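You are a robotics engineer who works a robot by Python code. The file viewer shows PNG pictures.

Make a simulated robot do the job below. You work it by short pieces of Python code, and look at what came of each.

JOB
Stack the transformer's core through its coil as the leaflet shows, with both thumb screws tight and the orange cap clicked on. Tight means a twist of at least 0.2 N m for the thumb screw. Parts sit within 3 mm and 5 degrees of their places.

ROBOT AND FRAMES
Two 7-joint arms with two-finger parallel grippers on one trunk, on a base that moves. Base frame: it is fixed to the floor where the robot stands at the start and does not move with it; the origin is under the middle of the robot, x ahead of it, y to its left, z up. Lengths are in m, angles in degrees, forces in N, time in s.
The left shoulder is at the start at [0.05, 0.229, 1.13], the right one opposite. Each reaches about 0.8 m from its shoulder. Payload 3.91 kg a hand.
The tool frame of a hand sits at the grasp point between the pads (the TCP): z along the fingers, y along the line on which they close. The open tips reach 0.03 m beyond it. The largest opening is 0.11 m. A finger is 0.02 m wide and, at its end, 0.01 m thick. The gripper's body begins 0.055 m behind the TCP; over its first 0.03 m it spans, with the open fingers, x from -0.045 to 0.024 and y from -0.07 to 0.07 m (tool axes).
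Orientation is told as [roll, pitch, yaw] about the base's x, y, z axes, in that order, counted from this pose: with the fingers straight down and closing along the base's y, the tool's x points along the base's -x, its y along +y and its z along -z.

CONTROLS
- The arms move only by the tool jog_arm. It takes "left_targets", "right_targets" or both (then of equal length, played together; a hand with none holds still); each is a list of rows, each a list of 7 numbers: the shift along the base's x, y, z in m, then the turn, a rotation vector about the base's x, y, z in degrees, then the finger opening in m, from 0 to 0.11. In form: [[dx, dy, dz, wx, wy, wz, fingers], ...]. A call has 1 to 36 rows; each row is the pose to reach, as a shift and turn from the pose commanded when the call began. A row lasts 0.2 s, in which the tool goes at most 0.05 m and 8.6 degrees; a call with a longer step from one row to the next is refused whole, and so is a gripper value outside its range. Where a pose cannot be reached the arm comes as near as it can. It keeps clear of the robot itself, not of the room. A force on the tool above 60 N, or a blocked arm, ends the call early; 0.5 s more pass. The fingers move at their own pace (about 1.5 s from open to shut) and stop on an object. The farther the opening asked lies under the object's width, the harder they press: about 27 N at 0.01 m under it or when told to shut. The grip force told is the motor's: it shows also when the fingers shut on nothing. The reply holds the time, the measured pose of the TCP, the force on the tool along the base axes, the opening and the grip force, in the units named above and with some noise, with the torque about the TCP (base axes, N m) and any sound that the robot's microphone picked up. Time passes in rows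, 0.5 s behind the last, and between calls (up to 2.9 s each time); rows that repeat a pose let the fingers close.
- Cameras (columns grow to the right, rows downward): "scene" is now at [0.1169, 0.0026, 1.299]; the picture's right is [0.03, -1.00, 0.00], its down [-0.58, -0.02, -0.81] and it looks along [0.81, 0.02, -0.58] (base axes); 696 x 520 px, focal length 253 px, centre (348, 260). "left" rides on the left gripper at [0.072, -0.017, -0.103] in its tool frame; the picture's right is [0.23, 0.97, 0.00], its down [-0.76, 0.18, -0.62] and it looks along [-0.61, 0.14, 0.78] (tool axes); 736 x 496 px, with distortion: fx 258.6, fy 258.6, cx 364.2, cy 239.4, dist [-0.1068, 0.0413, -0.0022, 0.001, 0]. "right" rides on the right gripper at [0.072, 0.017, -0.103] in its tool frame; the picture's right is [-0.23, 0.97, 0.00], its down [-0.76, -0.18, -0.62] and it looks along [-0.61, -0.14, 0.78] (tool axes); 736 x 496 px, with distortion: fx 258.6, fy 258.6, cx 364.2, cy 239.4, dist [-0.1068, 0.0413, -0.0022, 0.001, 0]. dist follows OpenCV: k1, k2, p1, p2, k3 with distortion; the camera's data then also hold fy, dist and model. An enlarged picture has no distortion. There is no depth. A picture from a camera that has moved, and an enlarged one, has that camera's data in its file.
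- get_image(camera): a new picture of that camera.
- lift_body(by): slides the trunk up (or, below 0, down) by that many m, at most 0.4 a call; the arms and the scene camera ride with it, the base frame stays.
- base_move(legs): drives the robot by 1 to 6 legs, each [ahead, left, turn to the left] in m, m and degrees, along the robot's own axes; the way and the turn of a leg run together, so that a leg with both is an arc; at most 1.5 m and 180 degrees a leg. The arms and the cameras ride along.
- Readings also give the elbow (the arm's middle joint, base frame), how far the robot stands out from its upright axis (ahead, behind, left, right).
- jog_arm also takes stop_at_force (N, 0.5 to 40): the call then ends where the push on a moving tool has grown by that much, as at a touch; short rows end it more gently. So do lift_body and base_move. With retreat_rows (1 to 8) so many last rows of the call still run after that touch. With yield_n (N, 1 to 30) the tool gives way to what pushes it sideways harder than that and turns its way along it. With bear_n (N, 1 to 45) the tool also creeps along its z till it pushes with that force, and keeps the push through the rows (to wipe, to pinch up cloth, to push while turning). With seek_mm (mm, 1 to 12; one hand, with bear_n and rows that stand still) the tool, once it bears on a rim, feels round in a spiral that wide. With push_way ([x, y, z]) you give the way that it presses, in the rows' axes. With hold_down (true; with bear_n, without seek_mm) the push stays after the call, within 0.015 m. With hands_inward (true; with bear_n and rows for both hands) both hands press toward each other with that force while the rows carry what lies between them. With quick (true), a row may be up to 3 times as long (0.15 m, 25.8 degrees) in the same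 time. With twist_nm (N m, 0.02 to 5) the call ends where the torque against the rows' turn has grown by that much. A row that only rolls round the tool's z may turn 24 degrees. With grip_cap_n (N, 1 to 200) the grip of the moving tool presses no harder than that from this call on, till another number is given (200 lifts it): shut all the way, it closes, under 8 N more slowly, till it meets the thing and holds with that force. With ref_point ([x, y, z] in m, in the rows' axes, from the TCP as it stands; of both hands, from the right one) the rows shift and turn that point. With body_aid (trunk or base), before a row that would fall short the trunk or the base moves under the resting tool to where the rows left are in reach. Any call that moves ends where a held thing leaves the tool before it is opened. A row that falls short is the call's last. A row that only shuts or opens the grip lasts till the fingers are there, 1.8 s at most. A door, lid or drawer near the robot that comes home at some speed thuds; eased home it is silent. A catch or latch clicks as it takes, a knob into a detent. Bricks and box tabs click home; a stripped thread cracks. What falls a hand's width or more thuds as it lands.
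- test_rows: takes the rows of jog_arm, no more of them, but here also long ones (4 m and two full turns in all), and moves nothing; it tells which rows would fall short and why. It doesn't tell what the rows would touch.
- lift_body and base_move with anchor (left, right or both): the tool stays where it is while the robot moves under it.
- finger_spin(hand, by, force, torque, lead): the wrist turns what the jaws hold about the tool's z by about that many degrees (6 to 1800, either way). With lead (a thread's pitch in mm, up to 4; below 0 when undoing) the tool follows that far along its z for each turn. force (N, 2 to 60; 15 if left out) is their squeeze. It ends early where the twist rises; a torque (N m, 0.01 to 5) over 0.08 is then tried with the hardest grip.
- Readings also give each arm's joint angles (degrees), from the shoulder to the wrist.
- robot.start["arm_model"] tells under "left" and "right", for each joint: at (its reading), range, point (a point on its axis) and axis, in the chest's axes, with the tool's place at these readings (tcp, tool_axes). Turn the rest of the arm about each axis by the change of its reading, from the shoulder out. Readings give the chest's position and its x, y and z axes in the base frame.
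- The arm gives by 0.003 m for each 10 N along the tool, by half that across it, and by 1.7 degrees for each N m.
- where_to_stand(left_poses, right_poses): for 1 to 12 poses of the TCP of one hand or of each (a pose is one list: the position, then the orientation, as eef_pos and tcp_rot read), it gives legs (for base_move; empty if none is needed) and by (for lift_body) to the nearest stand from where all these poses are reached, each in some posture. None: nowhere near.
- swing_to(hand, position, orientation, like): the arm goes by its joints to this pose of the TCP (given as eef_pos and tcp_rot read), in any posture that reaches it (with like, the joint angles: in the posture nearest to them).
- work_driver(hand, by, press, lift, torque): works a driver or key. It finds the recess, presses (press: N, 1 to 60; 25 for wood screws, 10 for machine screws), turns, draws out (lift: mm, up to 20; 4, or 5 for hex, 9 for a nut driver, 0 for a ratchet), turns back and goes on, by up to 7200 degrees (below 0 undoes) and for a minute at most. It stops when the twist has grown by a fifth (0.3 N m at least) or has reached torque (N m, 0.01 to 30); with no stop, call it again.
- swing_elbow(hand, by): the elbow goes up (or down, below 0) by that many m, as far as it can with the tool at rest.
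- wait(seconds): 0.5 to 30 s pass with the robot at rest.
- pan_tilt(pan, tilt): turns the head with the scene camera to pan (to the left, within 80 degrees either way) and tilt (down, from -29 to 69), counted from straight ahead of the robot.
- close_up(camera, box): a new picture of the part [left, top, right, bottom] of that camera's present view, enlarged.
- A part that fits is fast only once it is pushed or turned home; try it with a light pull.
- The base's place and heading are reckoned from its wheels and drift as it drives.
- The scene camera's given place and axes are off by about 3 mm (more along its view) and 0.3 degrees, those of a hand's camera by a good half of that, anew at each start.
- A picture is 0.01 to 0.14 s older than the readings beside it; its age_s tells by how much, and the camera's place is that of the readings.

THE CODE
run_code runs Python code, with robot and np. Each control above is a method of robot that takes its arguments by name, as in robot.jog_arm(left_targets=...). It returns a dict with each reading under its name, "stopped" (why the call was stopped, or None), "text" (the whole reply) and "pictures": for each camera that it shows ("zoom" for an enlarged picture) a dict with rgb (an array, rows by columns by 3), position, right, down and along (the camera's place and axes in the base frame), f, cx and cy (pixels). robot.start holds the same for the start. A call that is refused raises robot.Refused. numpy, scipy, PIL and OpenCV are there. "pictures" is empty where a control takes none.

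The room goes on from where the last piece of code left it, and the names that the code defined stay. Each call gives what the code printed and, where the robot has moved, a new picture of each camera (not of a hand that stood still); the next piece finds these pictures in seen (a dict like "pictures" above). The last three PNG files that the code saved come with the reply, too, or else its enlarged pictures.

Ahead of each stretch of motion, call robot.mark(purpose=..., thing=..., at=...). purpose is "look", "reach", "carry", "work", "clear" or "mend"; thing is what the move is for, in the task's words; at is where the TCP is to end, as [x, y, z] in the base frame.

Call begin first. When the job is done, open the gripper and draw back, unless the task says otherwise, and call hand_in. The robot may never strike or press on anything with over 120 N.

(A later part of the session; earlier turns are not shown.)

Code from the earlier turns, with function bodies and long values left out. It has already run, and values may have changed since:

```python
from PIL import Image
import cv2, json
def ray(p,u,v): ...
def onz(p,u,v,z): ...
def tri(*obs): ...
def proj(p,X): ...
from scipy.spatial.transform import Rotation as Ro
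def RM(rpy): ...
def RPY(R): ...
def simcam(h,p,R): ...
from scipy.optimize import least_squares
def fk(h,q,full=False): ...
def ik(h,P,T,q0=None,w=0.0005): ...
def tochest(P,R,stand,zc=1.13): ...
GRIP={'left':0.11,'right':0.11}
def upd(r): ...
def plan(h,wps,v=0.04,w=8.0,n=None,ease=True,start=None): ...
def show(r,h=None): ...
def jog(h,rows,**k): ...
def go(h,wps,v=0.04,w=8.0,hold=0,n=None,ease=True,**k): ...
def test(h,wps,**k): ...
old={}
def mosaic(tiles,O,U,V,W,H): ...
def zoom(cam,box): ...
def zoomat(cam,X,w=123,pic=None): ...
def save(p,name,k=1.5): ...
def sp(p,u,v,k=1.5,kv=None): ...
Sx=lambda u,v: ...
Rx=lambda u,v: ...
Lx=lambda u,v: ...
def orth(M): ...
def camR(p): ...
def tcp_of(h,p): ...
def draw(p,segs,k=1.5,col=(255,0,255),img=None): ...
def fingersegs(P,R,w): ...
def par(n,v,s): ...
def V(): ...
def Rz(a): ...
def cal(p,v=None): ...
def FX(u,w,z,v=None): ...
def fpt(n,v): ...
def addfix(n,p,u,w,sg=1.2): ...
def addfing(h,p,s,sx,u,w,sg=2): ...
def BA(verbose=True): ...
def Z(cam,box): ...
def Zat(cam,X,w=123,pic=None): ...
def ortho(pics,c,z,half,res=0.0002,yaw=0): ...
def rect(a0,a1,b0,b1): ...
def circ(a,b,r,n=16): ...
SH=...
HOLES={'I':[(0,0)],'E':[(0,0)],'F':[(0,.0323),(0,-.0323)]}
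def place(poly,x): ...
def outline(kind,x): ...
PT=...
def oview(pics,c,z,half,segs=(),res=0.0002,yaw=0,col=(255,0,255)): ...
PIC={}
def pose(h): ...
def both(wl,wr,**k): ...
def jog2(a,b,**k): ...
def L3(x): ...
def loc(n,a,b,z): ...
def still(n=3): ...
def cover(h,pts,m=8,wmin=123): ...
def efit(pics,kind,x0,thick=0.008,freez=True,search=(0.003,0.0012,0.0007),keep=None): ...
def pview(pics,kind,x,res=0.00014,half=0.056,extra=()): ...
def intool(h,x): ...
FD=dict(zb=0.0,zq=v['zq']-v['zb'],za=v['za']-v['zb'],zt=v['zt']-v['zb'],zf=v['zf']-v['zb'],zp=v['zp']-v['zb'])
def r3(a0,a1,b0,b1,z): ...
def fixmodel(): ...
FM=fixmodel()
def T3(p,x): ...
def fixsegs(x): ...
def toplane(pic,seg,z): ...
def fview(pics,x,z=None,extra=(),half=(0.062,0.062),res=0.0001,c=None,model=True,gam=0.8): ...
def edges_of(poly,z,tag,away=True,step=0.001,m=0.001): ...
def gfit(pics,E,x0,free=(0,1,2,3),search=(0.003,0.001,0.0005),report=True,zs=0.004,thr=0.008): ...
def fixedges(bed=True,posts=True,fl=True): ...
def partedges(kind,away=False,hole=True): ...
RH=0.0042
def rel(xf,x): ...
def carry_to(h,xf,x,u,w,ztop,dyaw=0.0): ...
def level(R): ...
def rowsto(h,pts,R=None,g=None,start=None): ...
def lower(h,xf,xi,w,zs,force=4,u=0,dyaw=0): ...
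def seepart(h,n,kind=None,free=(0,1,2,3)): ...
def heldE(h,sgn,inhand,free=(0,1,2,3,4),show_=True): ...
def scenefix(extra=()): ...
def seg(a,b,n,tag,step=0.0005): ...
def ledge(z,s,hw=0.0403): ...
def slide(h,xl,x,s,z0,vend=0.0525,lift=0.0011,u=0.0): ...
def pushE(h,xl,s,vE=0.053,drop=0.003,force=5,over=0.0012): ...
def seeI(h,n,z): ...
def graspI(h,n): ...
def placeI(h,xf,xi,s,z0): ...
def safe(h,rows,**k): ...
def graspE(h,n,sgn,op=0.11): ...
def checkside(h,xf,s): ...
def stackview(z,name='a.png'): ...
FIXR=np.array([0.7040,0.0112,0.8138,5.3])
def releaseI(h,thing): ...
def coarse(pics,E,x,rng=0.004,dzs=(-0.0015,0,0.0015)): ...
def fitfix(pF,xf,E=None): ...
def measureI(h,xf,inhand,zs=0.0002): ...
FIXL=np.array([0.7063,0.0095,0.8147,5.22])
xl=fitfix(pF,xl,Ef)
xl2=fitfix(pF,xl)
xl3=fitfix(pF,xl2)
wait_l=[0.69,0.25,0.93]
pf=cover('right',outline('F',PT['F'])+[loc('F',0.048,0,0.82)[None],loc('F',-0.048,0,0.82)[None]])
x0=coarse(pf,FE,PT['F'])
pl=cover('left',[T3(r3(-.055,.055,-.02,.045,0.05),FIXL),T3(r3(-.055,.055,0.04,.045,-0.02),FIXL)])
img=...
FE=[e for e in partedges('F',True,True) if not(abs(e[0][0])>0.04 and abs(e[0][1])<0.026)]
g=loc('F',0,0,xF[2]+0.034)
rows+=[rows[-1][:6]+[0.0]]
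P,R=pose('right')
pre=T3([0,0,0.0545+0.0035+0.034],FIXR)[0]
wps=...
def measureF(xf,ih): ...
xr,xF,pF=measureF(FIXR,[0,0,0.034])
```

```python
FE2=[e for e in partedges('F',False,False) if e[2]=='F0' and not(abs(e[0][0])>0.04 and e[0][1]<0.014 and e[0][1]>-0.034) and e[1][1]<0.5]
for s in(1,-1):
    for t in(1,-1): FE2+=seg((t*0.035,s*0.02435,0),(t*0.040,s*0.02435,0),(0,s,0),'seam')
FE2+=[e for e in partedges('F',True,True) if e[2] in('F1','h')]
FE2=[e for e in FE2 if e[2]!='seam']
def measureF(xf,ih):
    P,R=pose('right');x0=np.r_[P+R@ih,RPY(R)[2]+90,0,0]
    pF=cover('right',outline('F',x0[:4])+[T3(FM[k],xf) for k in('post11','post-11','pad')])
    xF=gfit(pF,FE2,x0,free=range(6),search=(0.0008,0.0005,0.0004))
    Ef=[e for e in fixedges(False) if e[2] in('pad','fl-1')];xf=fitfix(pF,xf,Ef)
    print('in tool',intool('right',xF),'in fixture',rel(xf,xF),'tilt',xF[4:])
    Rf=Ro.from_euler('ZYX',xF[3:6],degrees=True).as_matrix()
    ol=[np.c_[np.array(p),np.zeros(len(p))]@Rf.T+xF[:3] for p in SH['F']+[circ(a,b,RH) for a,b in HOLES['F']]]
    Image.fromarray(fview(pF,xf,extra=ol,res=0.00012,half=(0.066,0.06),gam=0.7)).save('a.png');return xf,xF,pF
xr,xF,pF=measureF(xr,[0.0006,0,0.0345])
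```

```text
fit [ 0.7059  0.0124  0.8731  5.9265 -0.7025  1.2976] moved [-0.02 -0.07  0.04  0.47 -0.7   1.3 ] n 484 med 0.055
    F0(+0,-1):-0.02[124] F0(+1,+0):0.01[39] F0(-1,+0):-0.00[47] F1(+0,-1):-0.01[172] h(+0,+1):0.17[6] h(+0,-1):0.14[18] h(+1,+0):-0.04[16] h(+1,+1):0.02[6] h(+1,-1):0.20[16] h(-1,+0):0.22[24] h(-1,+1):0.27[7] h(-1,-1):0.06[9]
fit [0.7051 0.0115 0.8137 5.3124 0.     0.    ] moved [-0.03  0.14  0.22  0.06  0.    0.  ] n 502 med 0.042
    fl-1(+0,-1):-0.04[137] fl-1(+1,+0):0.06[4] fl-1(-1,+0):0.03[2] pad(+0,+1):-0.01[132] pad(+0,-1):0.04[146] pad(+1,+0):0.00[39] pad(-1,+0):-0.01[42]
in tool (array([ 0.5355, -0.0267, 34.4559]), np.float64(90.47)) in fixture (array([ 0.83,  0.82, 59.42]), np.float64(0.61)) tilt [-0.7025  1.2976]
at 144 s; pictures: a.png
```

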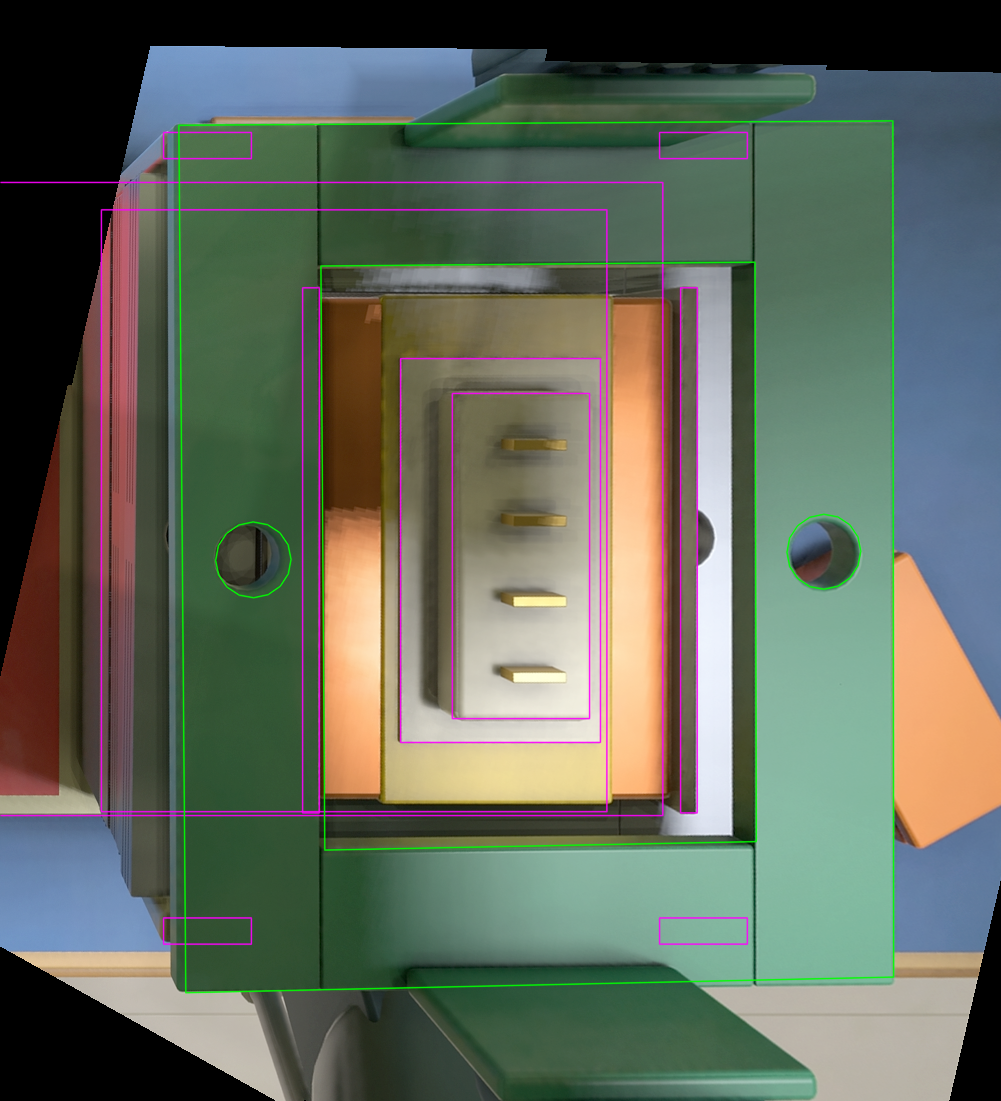

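```python
def pnp(pics,xf,z,half,res,pairs,x0,free=range(6),c=None):
    _,tp,fp_=ortho(pics[:1],xf if c is None else c,z,half,res,np.radians(xf[3]));free=list(free);x0=np.array(x0,float)
    def f(w):
        y=x0.copy();y[free]=w;Rf=Ro.from_euler('ZYX',y[3:6],degrees=True).as_matrix()
        X=np.array([p[0] for p in pairs],float)/1e3@Rf.T+y[:3];return (tp(toplane(pics[0],X,z))-np.array([p[1] for p in pairs])).ravel()
    r=least_squares(f,x0[free],x_scale=np.array([1e-3,1e-3,1e-3,1,1,1])[free],loss='soft_l1');y=x0.copy();y[free]=r.x;print('rms px',np.sqrt((r.fun**2).mean()).round(2),'tilt',y[4:]);return y
prs=[((48,24.35,0),(318,124.5)),((48,-24.35,0),(753,122.5)),((-48,24.35,0),(323,989)),((-48,-24.35,0),(756,985)),((48,-40,0),(893,121)),((-48,-40,0),(894,984)),((48,40,0),(178,125)),((-48,40,0),(181,991)),
((32.4,24.35,0),(319,265)),((32.4,-24.35,0),(754,263)),((-32.4,24.35,0),(322,848)),((-32.4,-24.35,0),(755,845)),((0,32.1,0),(249,556)),((0,-32.1,0),(824,553))]
for fr in(range(6),range(4)):
    y=pnp(pF,xr,xr[2]+FD['za'],(0.066,0.06),0.00012,prs,np.r_[xF[:4],0,0],fr);print(intool('right',y),rel(xr,y))
    if len(fr)==6: xF6=y
pl=cover('left',[T3(r3(-.055,.055,-.04,.045,0.08),FIXL),T3(r3(-.055,.055,0.04,.045,0.02),FIXL)])
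img=mosaic([cal(p) for p in pl],T3([0.07,0.0402,0.12],FIXL)[0],Rz(np.radians(5.22))@[-0.14,0,0],np.array([0,0,-0.10]),1400,1000);Image.fromarray((255*(img/255.)**0.6).astype(np.uint8)).save('b.png')
```

```text
rms px 0.79 tilt [-0.132   0.7374]
(array([ 0.7407, -0.0385, 34.4435]), np.float64(90.13)) (array([ 0.82,  1.03, 59.43]), np.float64(0.27))
rms px 1.59 tilt [0. 0.]
(array([ 0.6558, -0.021 , 34.7642]), np.float64(90.13)) (array([ 0.83,  0.95, 59.11]), np.float64(0.28))
at 144 s; pictures: b.png
```

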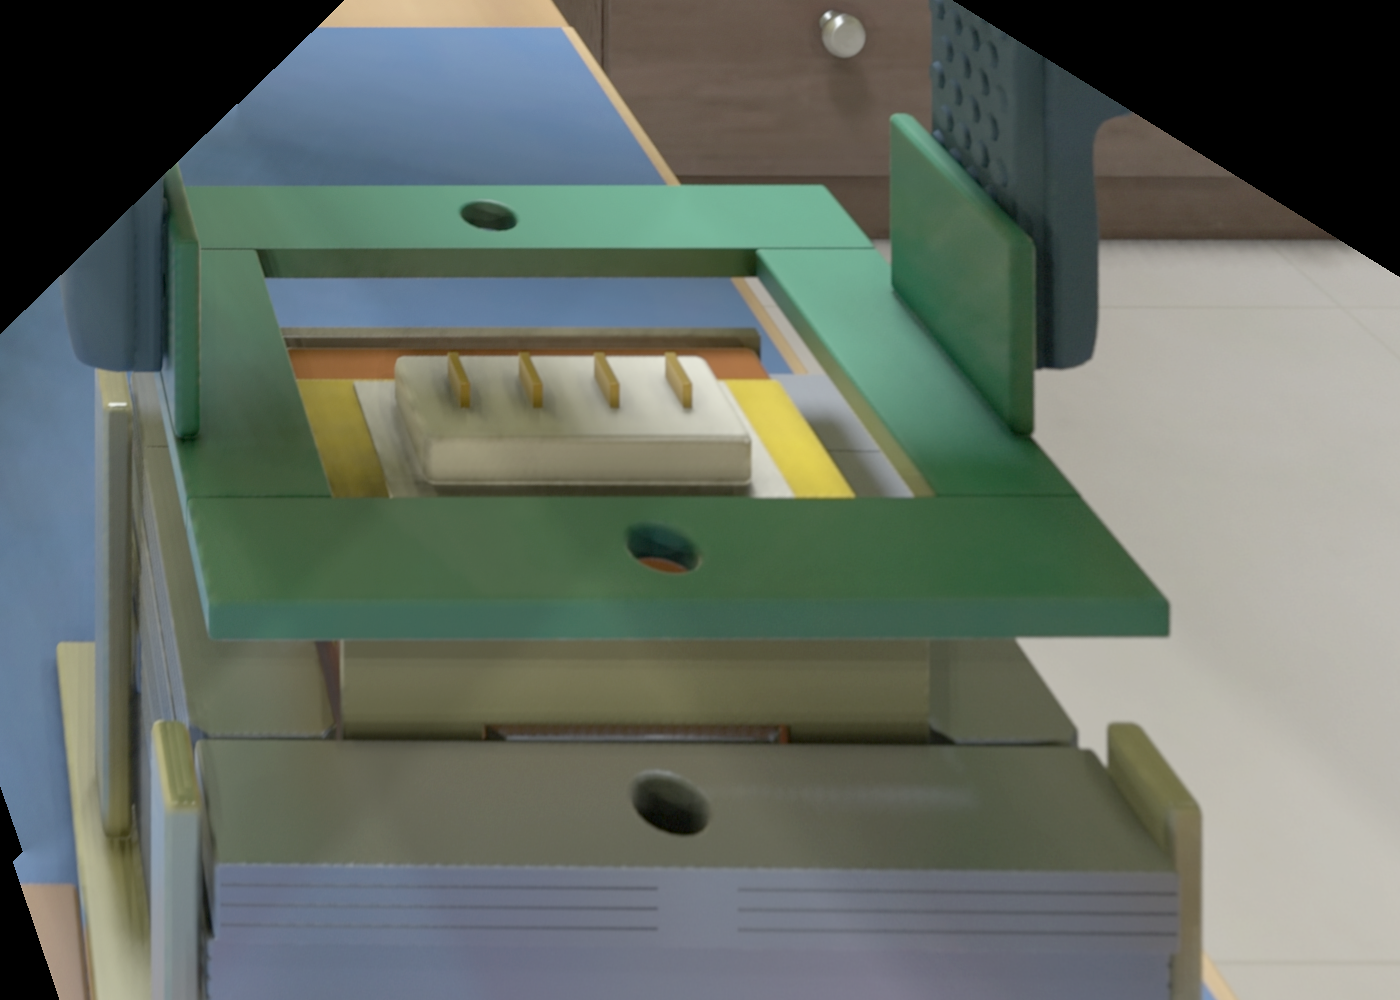

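```python
P,R=pose('right');ihF=R.T@(xF6[:3]-P);dyF=(xF6[3]-RPY(R)[2])
Q=Rz(np.radians(xr[3]));Rt=Ro.from_rotvec(Q[:,0]*np.radians(-0.6)).as_matrix()@Rz(np.radians(-0.27))@R
Pt=T3([0,0,0.0542],xr)[0]-Rt@ihF
r=jog('right',rowsto('right',[P+(Pt-P)*0.5,Pt],Rt,start=(P,R)))
def frame_now(xf):
    P,R=pose('right');xF=np.r_[P+R@ihF,RPY(R)[2]+dyF]
    pF=cover('right',outline('F',xF)+[T3(FM['pad'],xf)]);Ef=[e for e in fixedges(False) if e[2] in('pad','fl-1')];xf=fitfix(pF,xf,Ef);print('frame in fixture',rel(xf,xF),RPY(R))
    Image.fromarray(fview(pF,xf,extra=outline('F',xF),res=0.00012,half=(0.066,0.06),gam=0.7)).save('a.png');return xf,xF
xr,xF=frame_now(xr)
```

```text
right [0.7054, 0.0082, 0.9038] [0.0, -0.7, -84.9] F [-0.4, 0.2, -2.4] T [0.0, -0.03, 0.03] w 0.0955 gf 27.1 q [80.1, 17.8, -104.0, 116.6, -106.2, 80.0, 10.5]
t 144.2 stopped None
["right joints allow a turn about the tool's z of: [180.0, -180.0]"]
fit [0.7043 0.0101 0.8145 5.3836 0.     0.    ] moved [ 0.02 -0.01 -0.21  0.13  0.    0.  ] n 502 med 0.047
    fl-1(+0,-1):-0.06[129] fl-1(+1,+0):0.08[4] fl-1(-1,+0):0.08[2] pad(+0,+1):-0.00[137] pad(+0,-1):0.05[144] pad(+1,+0):0.00[42] pad(-1,+0):0.01[44]
frame in fixture (array([ 0.4 , -0.6 , 54.07]), np.float64(-0.2)) [ -0.0076  -0.5442 -84.9449]
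at 144 s; pictures: scene, right, a.png
```

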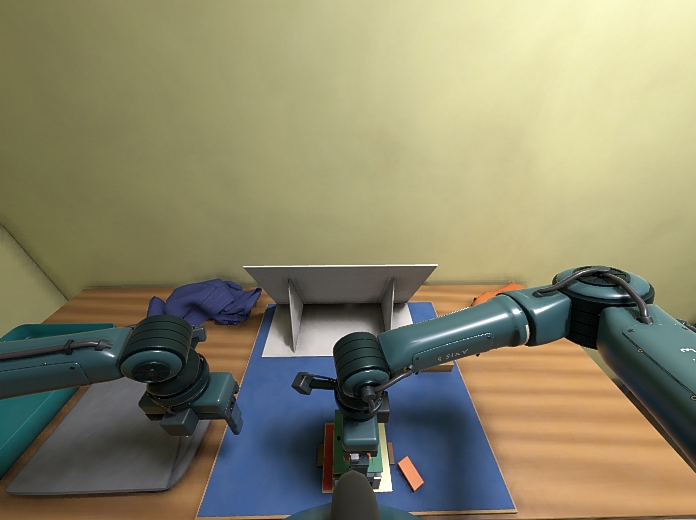

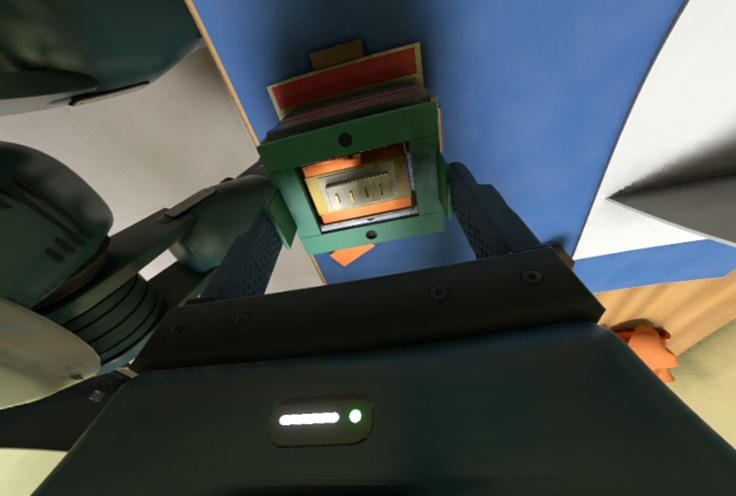

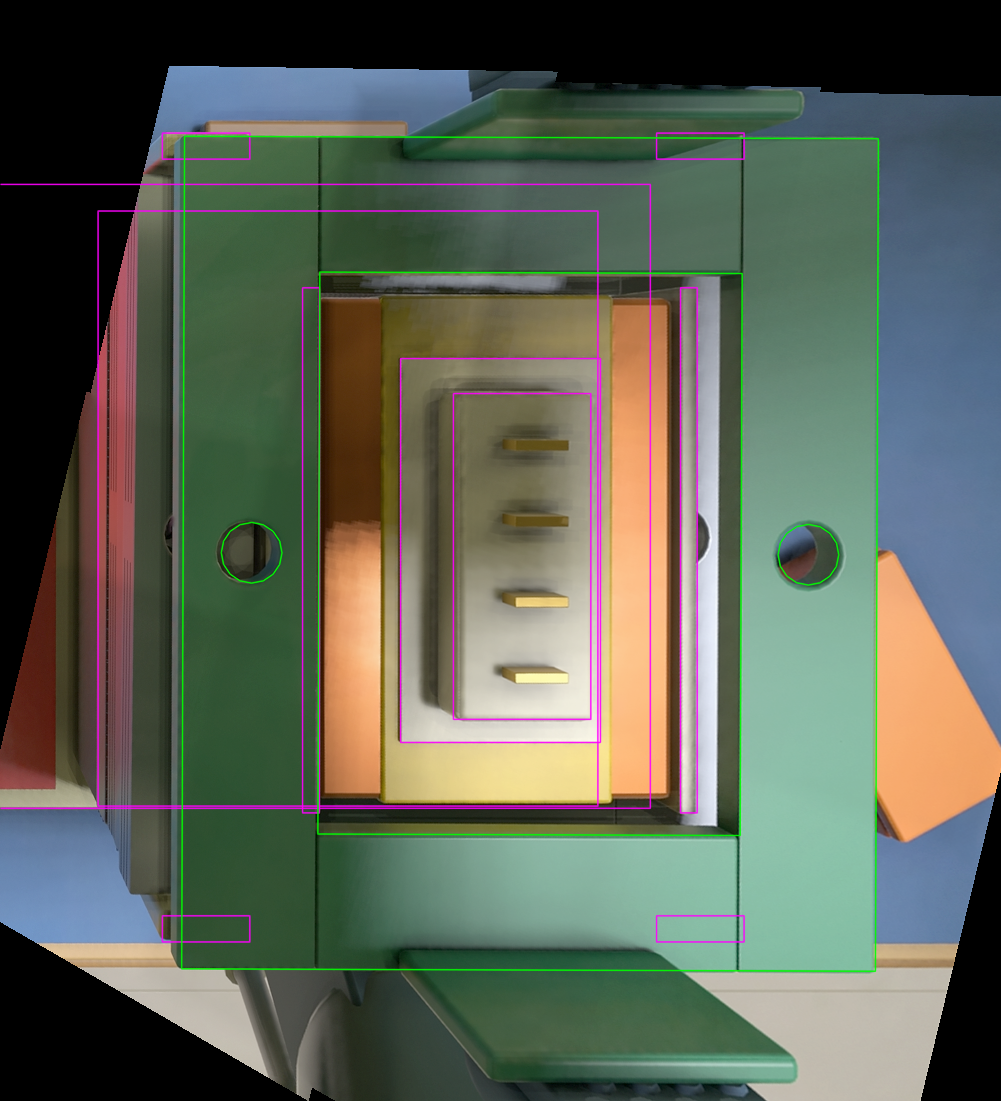

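```python
P,R=pose('right');e=rel(xr,xF)[0]/1e3;Q=Rz(np.radians(xr[3]))
zs_=[0.054,0.0532,0.0524,0.0516,0.0508,0.05,0.048,0.045,0.042,0.040,0.0385,0.0375,0.0365,0.0355,0.0345]
r=jog('right',rowsto('right',[P+Q@[-e[0]*0.8,-e[1]*0.85,z-e[2]] for z in zs_],Rz(np.radians(0.12))@R,start=(P,R)),stop_at_force=3.5)
xr,xF=frame_now(xr)
```

```text
right [0.704, 0.0102, 0.886] [0.0, -0.6, -84.9] F [0.5, 0.0, -1.6] T [0.01, 0.0, -0.04] w 0.0955 gf 26.6 q [78.3, 17.3, -105.5, 115.2, -108.4, 78.7, 10.4]
t 147.7 stopped stopped in row 15 (right hand): the force on the tool changed by as much as was asked; the commanded pose now lies on the row's line, as far along as the tool got
["right joints allow a turn about the tool's z of: [180.0, -180.0]", "stopped in row 15 (right hand): the force on the tool changed by as much as was asked; the commanded pose now lies on the row's line, as far along as the tool got"]
fit [0.7035 0.0116 0.8142 5.263  0.     0.    ] moved [-0.02 -0.17 -0.27  0.01  0.    0.  ] n 390 med 0.04
    fl-1(+0,-1):-0.04[89] fl-1(+1,+0):0.02[2] fl-1(-1,+0):0.01[2] pad(+0,+1):0.04[126] pad(+0,-1):0.08[89] pad(+1,+0):0.00[43] pad(-1,+0):0.00[39]
frame in fixture (array([-0.37,  0.1 , 36.43]), np.float64(-0.09)) [  0.0198  -0.5486 -84.9583]
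at 148 s; pictures: scene, right, a.png
```

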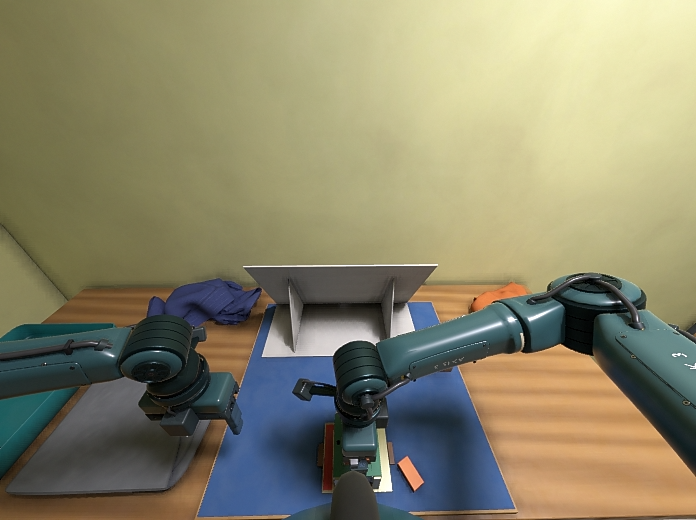

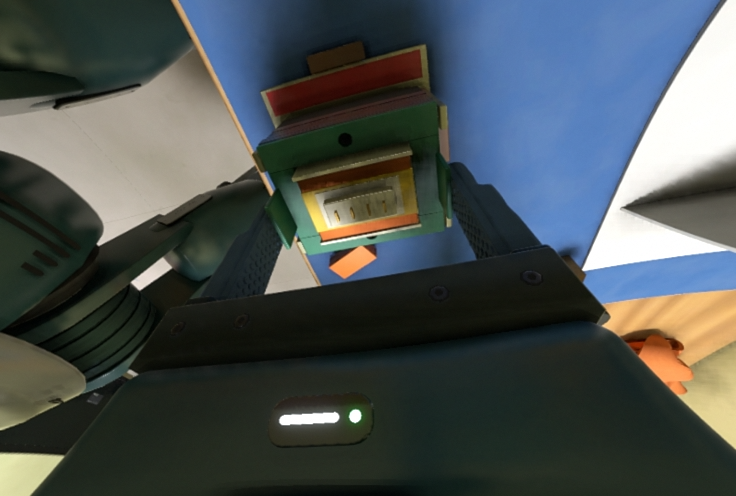

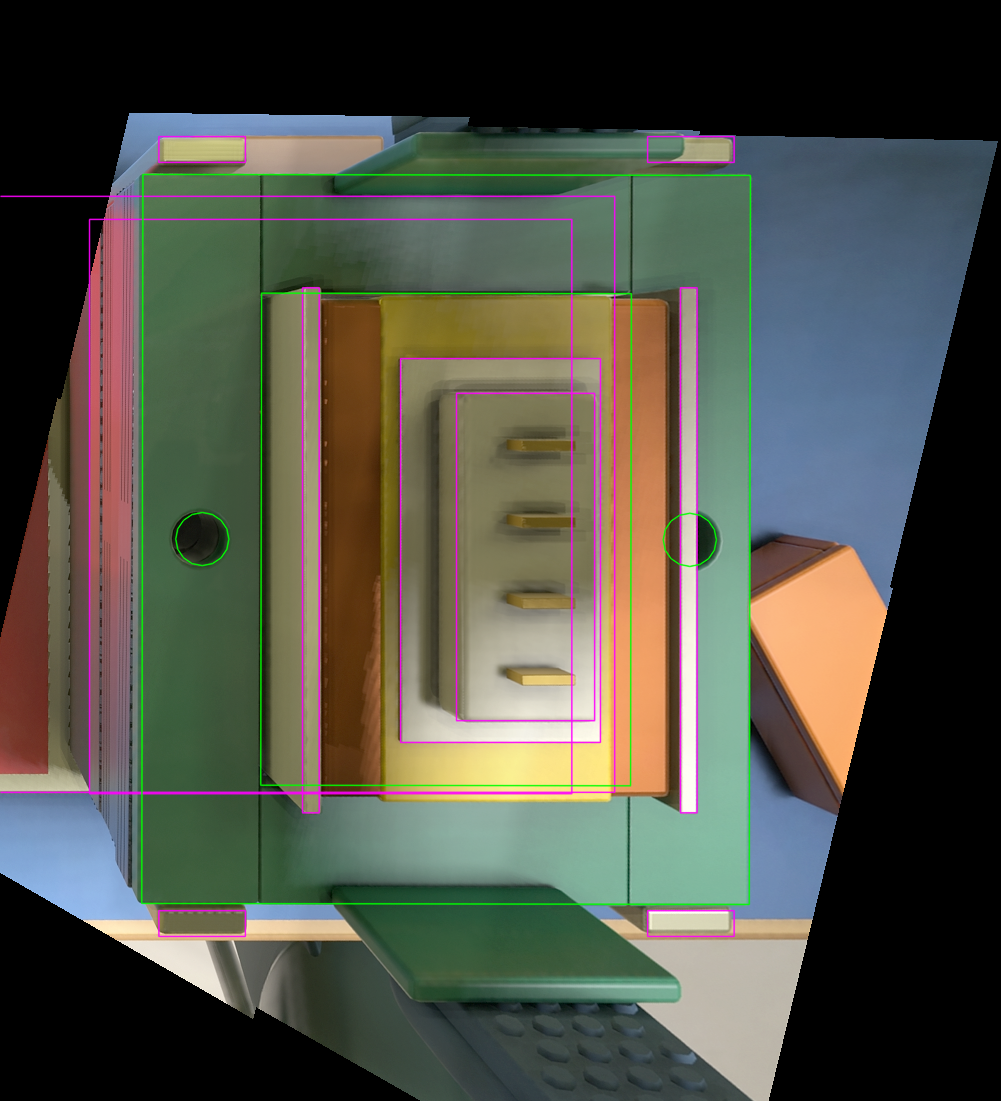

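```python
FIXR=np.array([0.7043,0.0110,0.8140,5.27])
P,R=pose('right');robot.mark(purpose='clear',thing='green frame',at=L3(P+[0,0,0.045]))
rows=rowsto('right',[P],g=0.108,start=(P,R));GRIP['right']=0.108;rows+=rowsto('right',[P+[0,0,0.008],P+[0,0,0.025],P+[0.002,-0.003,0.045]],start=(P,R));jog('right',rows)
SC={'R':np.array([0.9012,-0.1992,0.866]),'L':np.array([0.896,-0.1443,0.866])}
robot.mark(purpose='reach',thing='first thumb screw',at=L3(SC['R']+[0,0,0.023]))
safe('right',plan('right',[([0.78,-0.09,0.945],[0,0,-50],0.04),([0.875,-0.19,0.94],[0,0,-5],None),(SC['R']+[-0.002,0,0.058],None,None)],v=0.035))
ps,xs=stackview(0.0364,'a.png')
pose('right');zs1=cover('right',[SC['R']+np.array([[0,0.02,0.0],[0,-0.02,0],[0.015,0,0],[-0.02,0,-0.05]]),SC['L']+np.array([[0,0.02,0.0],[0.015,0,0],[-0.02,0,-0.05]])])
Image.fromarray(oview(zs1,(SC['R']+SC['L'])/2+[-0.015,0,0],0.866,(0.04,0.06),[[ (s[0]+a,s[1]+b,0.866) for a,b in circ(0,0,0.012)] for s in SC.values()],0.0001)).save('b.png')
q=[cal(old['z3'])];n=SC['L']-q[0]['position'];n[2]=0;n/=np.linalg.norm(n);t=np.array([n[1],-n[0],0])
Image.fromarray(mosaic(q,SC['L']-t*0.03+[0,0,0.01],t*0.06,np.array([0,0,-0.09]),600,900)).save('c.png')
```

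```text
right [0.7064, 0.0059, 0.9308] [0.0, -0.6, -84.9] F [-0.3, -0.7, 0.3] T [-0.04, 0.02, 0.01] w 0.1084 gf 0.2 q [82.6, 18.8, -101.0, 118.7, -102.6, 82.3, 10.5]
t 149.2 stopped None
["right joints allow a turn about the tool's z of: [170.0, -180.0]"]
right [0.8991, -0.2029, 0.9236] [0.0, 0.1, -4.8] F [0.0, -0.4, 1.6] T [0.01, -0.02, 0.0] w 0.04 gf 0.1 q [87.6, 46.6, -104.1, 94.2, -92.7, 74.4, -123.0]
t 152.2 stopped None
["right joints allow a turn about the tool's z of: [290.0, -50.0]"]
fit [0.7027 0.0103 0.8153 5.1947 0.     0.    ] moved [ 0.77  0.01 -2.39 -0.01  0.    0.  ] n 785 med 0.074
    fl-1(+0,-1):-0.03[126] fl-1(+1,+0):0.03[4] fl1(+0,+1):0.09[126] fl1(+0,-1):0.19[126] fl1(+1,+0):0.03[4] pad(+0,+1):0.04[90] pad(+0,-1):0.07[90] pad(+1,+0):0.08[44] pad(-1,+0):-0.02[44] post-1-1(+0,-1):0.22[6] post-1-1(+1,+0):-0.02[38] post-11(+0,+1):-0.20[6] post-11(+1,+0):-0.02[34] post1-1(+0,-1):-0.09[3] post1-1(+1,+0):-0.09[19] post11(+0,+1):-0.09[3] post11(+0,-1):0.11[3] post11(+1,+0):-0.13[19]
at 152 s; pictures: scene, right, a.png, b.png, c.png
```

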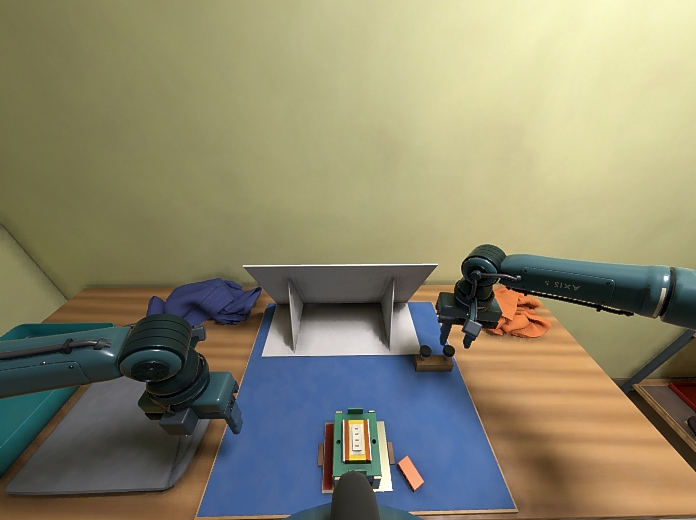

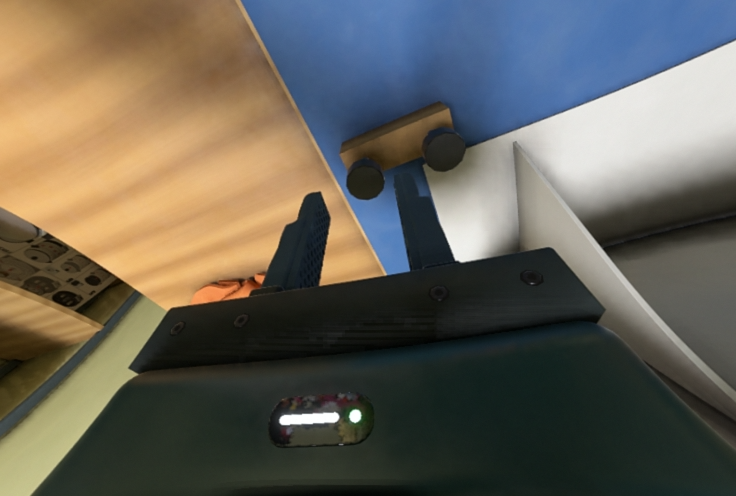

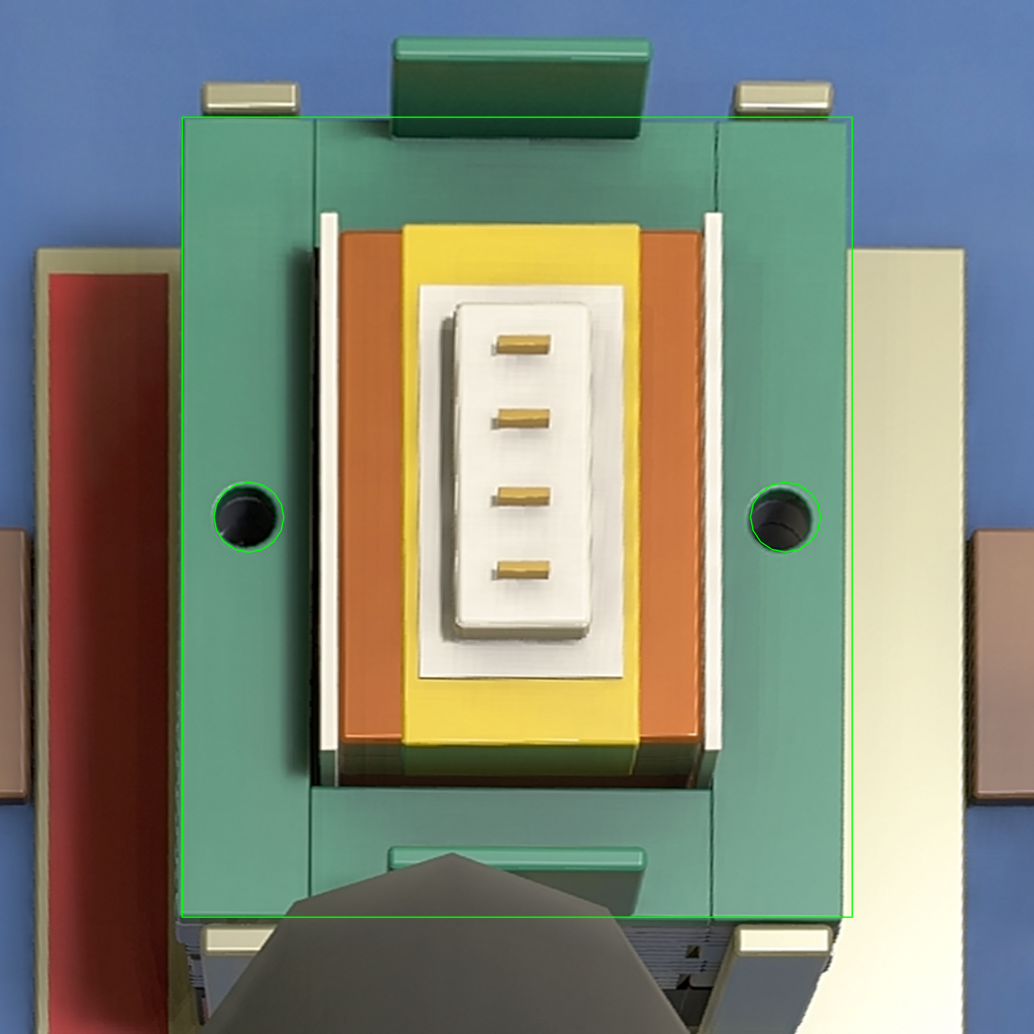

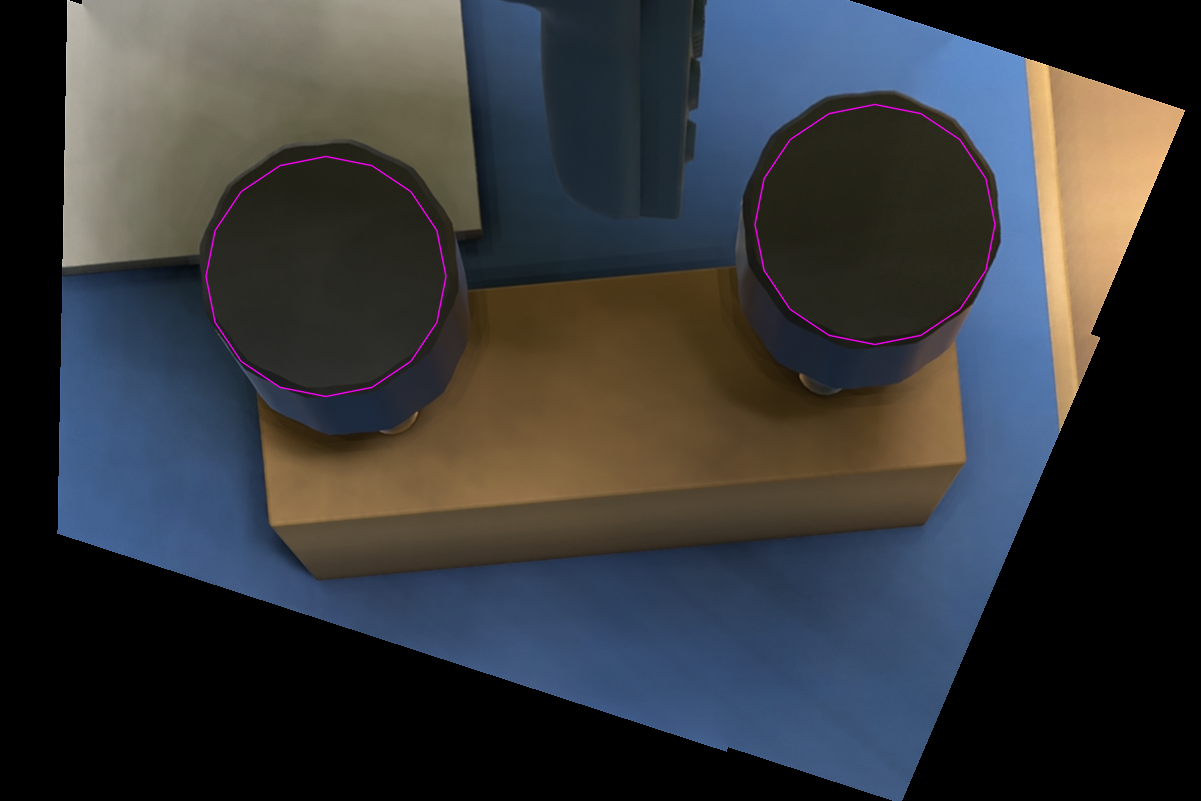

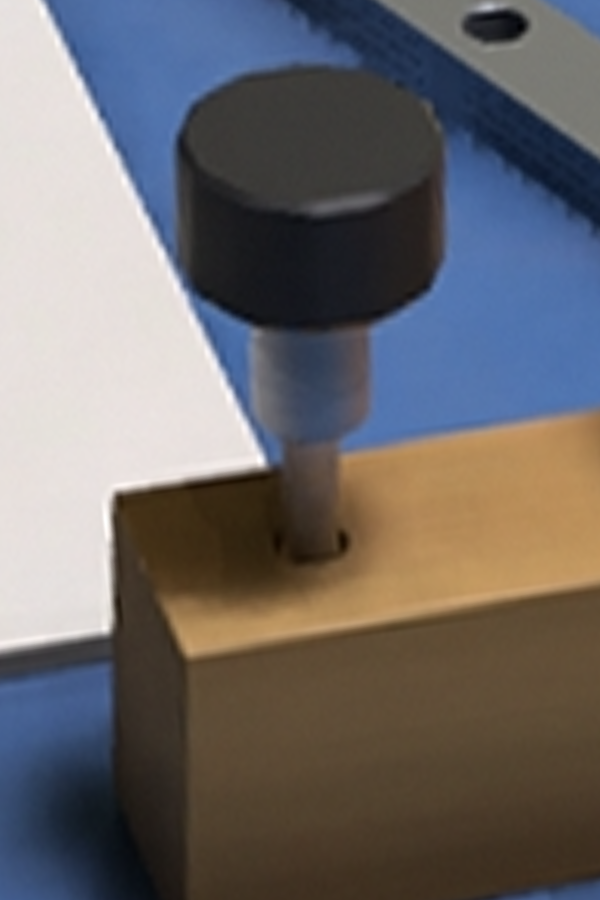

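```python
SC['R']=SC['R']+[0.0003,0.0004,-0.0003];SC['L']=SC['L']+[0.0007,-0.0002,-0.0003]
g=SC['R']+[0,0,0.0232]
rows=plan('right',[(g+[0,0,0.015],[0,0,-5],None),(g,None,None)],v=0.012);rows+=[rows[-1][:6]+[0.0]]
r=safe('right',rows)
P,R=pose('right');zh=Zat('right',P+R@[0,0,0.03],123,PIC['right'])
def headview(P,R,pics,name='b.png'):
    Image.fromarray((255*(oview(pics,P,P[2]-0.0232,0.028,[[P+R@[a,b,0.0232] for a,b in circ(0,0,0.013,32)]],0.00007,np.radians(RPY(R)[2]))/255.)**0.6).astype(np.uint8)).save(name)
headview(P,R,[zh])
```

```text
right [0.903, -0.2002, 0.8896] [0.1, 0.0, -4.9] F [-0.2, -0.7, 0.3] T [0.04, 0.0, -0.06] w 0.0248 gf 27.2 q [84.0, 44.6, -104.9, 90.7, -94.8, 71.0, -123.6]
t 154.1 stopped None
["right joints allow a turn about the tool's z of: [290.0, -40.0]"]
at 154 s; pictures: scene, right, b.png
```

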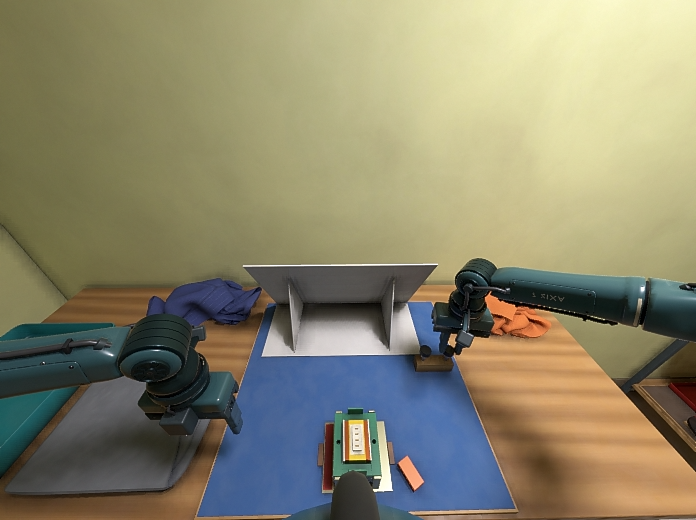

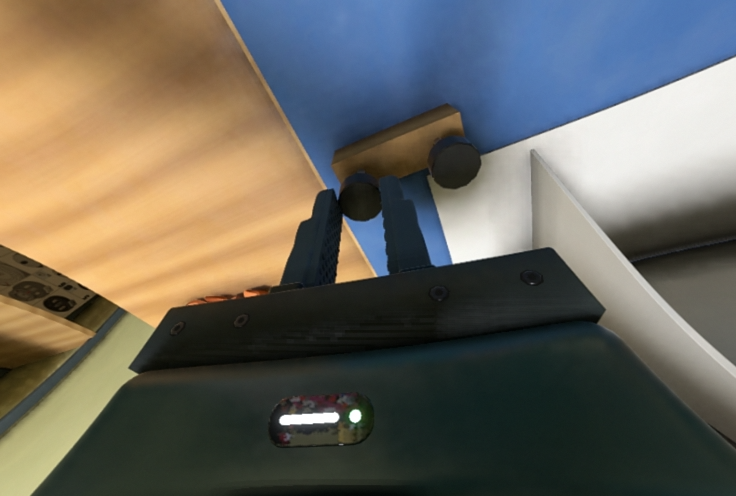

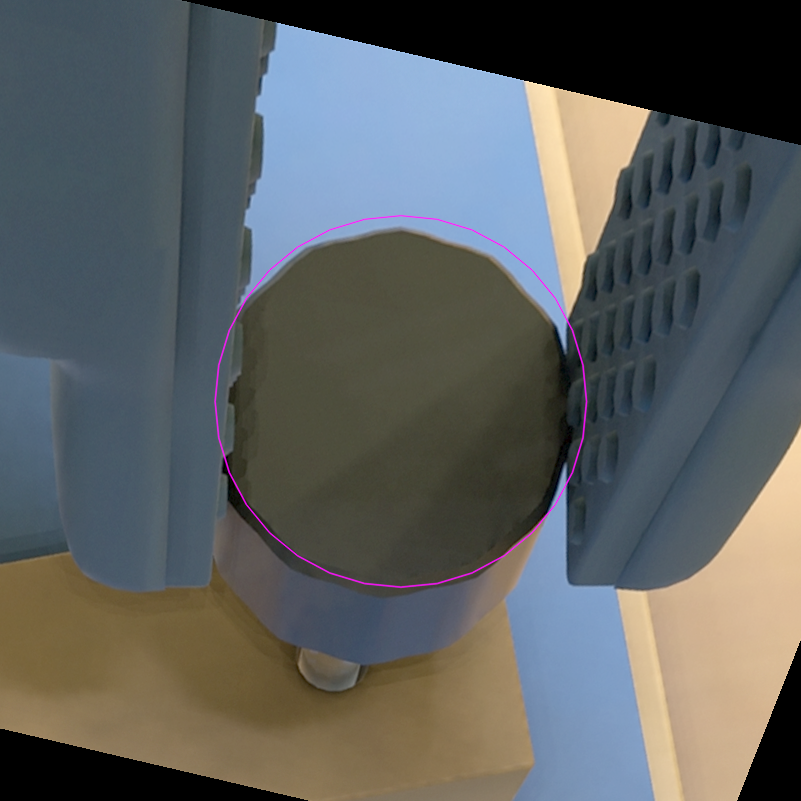

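```python
P,R=pose('right');pre=T3([0,-0.0322,0.0364+0.0755+0.0235+0.004],FIXR)[0]
robot.mark(purpose='carry',thing='first thumb screw',at=L3(T3([0,-0.0322,0.095],FIXR)[0]))
wps=[(P+[0,0,0.02],None,None),(P+[0,0,0.045],None,None),([0.85,-0.185,0.96],None,None),([0.725,-0.07,0.965],[0,0,5.27],None),(pre,None,None)]
rows=rowsto('right',[P+[0,0,d] for d in(0.004,0.012,0.024,0.036)],start=(P,R))
rows2=plan('right',wps[1:],v=0.035,start=(P+[0,0,0.036],R))
for q_ in rows2:q_[2]+=0.036
r=safe('right',rows+rows2)
def screwviews(s,xf):
    P,R=pose('right');tip=P+R@[0,0,0.095]
    pr=cover('right',[[P+R@[0,0,0.023],P+R@[-0.014,0,0.023],tip],T3(FM['pad'],xf),T3(FM['fl1'],xf),T3(FM['fl-1'],xf),T3(r3(-.01,.01,s*0.04,s*0.03,0.0364),xf)])
    xf2=fitfix(pr,xf,[e for e in fixedges(False) if e[2] in('pad','fl1','fl-1','post-11','post-1-1')])
    Q=Rz(np.radians(xf2[3]));O=T3([0,s*0.0322+0.02,0.0364+0.09],xf2)[0]
    i1=mosaic([cal(p) for p in pr],O,Q@[0,-0.04,0],np.array([0,0,-0.105]),401,1051)
    pl=cover('left',[T3(r3(-.03,.03,-0.035,0.035,0.05),FIXL),T3([(0.02,s*0.0322,0.12),(-0.02,s*0.0322,0.12),(0,s*0.0322,0.03)],FIXL)])
    xl_=fitfix(pl,FIXL,[e for e in fixedges(False) if e[2] in('pad','fl1','fl-1')]);Ql=Rz(np.radians(xl_[3]))
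    i2=mosaic([cal(p) for p in pl],T3([0.02,s*0.0322,0.0364+0.09],xl_)[0],Ql@[-0.04,0,0],np.array([0,0,-0.105]),401,1051)
    out=[]
    for im_ in(i1,i2):
        im_=(255*(im_/255.)**0.6).astype(np.uint8);cv2.line(im_,(200,0),(200,1050),(255,0,255),1);cv2.line(im_,(0,900),(400,900),(255,0,255),1);out.append(im_)
    Image.fromarray(np.hstack(out)).save('a.png');print('TCP in fixture',rel(xf2,np.r_[P,0]),RPY(R),'cams',rel(xf2,np.r_[cal(pr[0])['position'],0])[0],rel(xl_,np.r_[cal(pl[0])['position'],0])[0])
    return xf2,xl_,pr,pl
xr,xl_,pr,pl=screwviews(-1,FIXR)
```

```text
right [0.7083, -0.0211, 0.9547] [-0.2, 0.1, 5.0] F [0.1, -0.2, 0.1] T [0.01, 0.0, 0.02] w 0.0248 gf 27.1 q [89.4, 24.2, -102.6, 123.8, -97.6, 79.8, -80.5]
t 157.4 stopped None
["right joints allow a turn about the tool's z of: [260.0, -90.0]"]
fit [0.7032 0.0095 0.8152 5.1428 0.     0.    ] moved [-0.35 -0.13  1.22 -0.11  0.    0.  ] n 328 med 0.039
    fl-1(+0,-1):-0.03[76] fl-1(+1,+0):0.01[1] fl1(+0,+1):-0.02[83] fl1(+1,+0):0.06[2] pad(+0,+1):0.04[65] pad(+0,-1):0.06[62] pad(+1,+0):0.04[17] pad(-1,+0):0.04[22]
fit [0.7067 0.0089 0.8154 5.1561 0.     0.    ] moved [-0.1  -0.73 -0.33 -0.09  0.    0.  ] n 457 med 0.076
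    fl-1(+0,-1):-0.00[156] fl-1(-1,+0):0.05[8] fl1(+0,-1):0.08[97] fl1(-1,+0):0.07[4] pad(+0,+1):0.29[75] pad(+0,-1):0.03[19] pad(+1,+0):0.11[44] pad(-1,+0):0.05[54]
TCP in fixture (array([  0.75, -31.06, 139.69]), np.float64(-5.14)) [-0.1921  0.1199  4.8109] cams [-70.87 -11.42 242.29] [ 80.28 258.43 215.48]
at 157 s; pictures: scene, right, a.png
```

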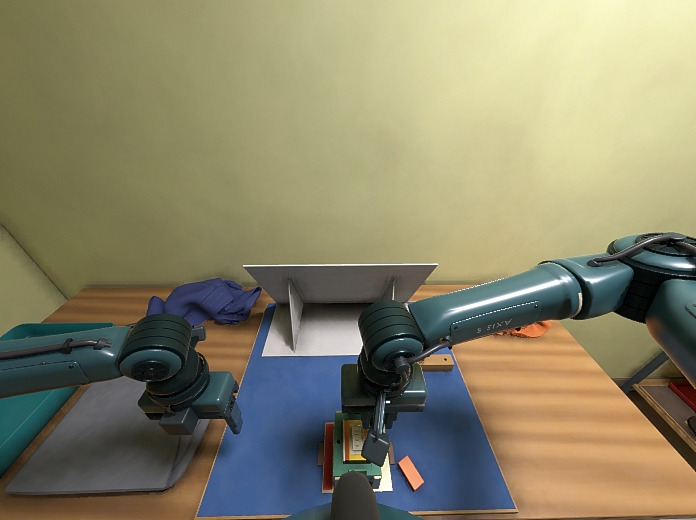

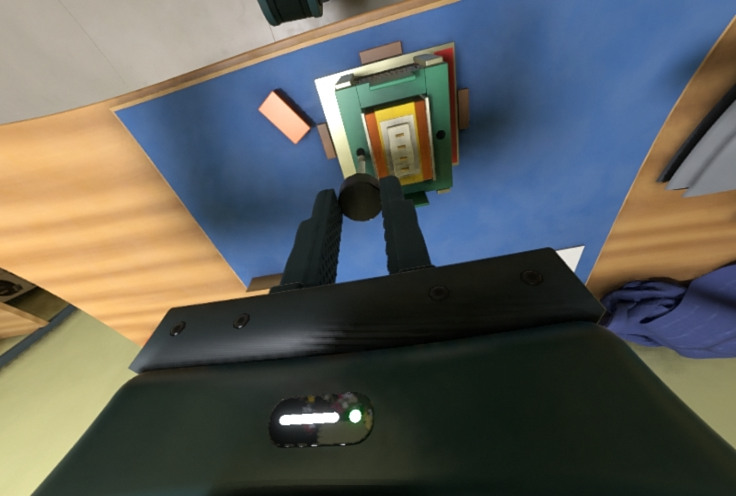

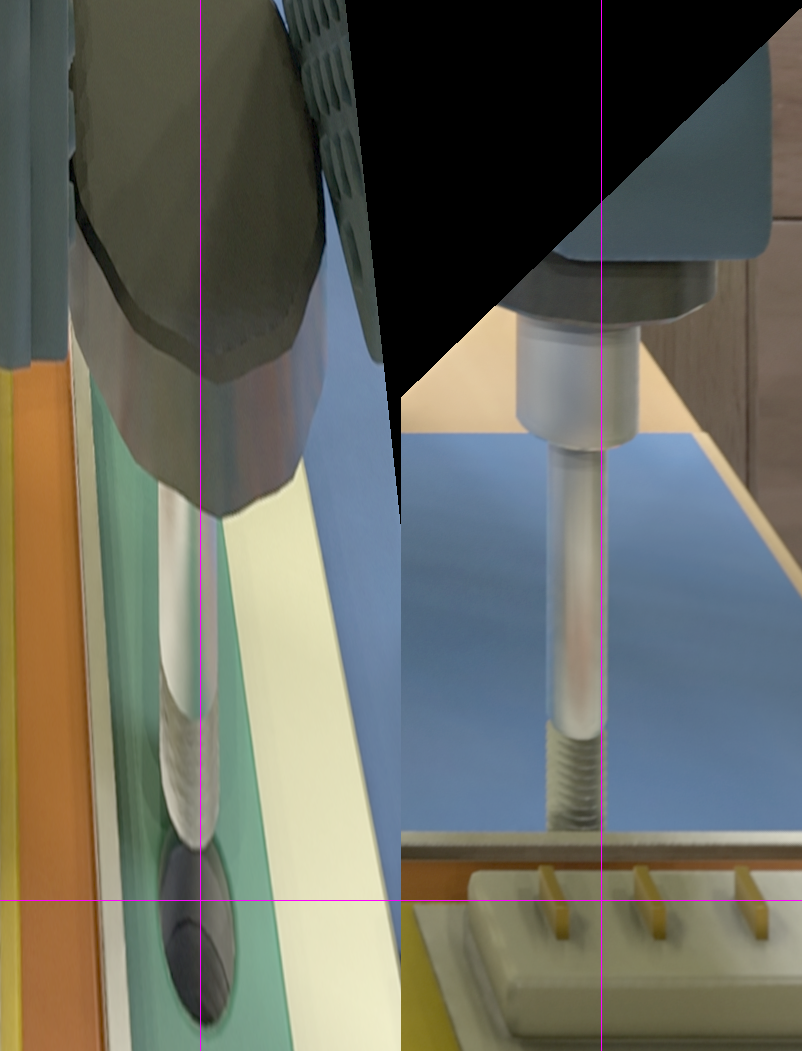

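```python
P,R=pose('right');Q=Rz(np.radians(5.2));d=Q@[-0.0025,-0.0009,-0.004]
r=jog('right',rowsto('right',[P+d*0.6,P+d],start=(P,R)))
xr,xl_,pr,pl=screwviews(-1,xr)
```

```text
right [0.7064, -0.0235, 0.9501] [-0.2, 0.1, 5.0] F [1.1, -0.3, 0.2] T [0.0, -0.02, 0.01] w 0.0248 gf 27.0 q [89.0, 24.4, -103.1, 124.1, -98.4, 79.5, -80.2]
t 158.1 stopped None
["right joints allow a turn about the tool's z of: [260.0, -90.0]"]
fit [0.7039 0.0101 0.8136 5.3122 0.     0.    ] moved [-0.09 -0.09  0.36  0.06  0.    0.  ] n 334 med 0.038
    fl-1(+0,-1):-0.01[80] fl1(+0,+1):-0.03[85] fl1(+1,+0):0.07[2] pad(+0,+1):0.05[67] pad(+0,-1):0.07[61] pad(+1,+0):0.03[17] pad(-1,+0):0.04[22]
fit [0.7067 0.009  0.8153 5.1641 0.     0.    ] moved [-0.07 -0.7  -0.36 -0.09  0.    0.  ] n 458 med 0.075
    fl-1(+0,-1):-0.02[156] fl-1(-1,+0):0.02[8] fl1(+0,-1):0.09[97] fl1(-1,+0):0.04[4] pad(+0,+1):0.26[75] pad(+0,-1):0.04[20] pad(+1,+0):0.11[44] pad(-1,+0):0.04[54]
TCP in fixture (array([ -1.22, -32.45, 135.7 ]), np.float64(-5.31)) [-0.1505  0.133   4.9678] cams [-72.82 -12.87 238.33] [ 80.3  258.44 215.61]
at 158 s; pictures: scene, right, a.png
```

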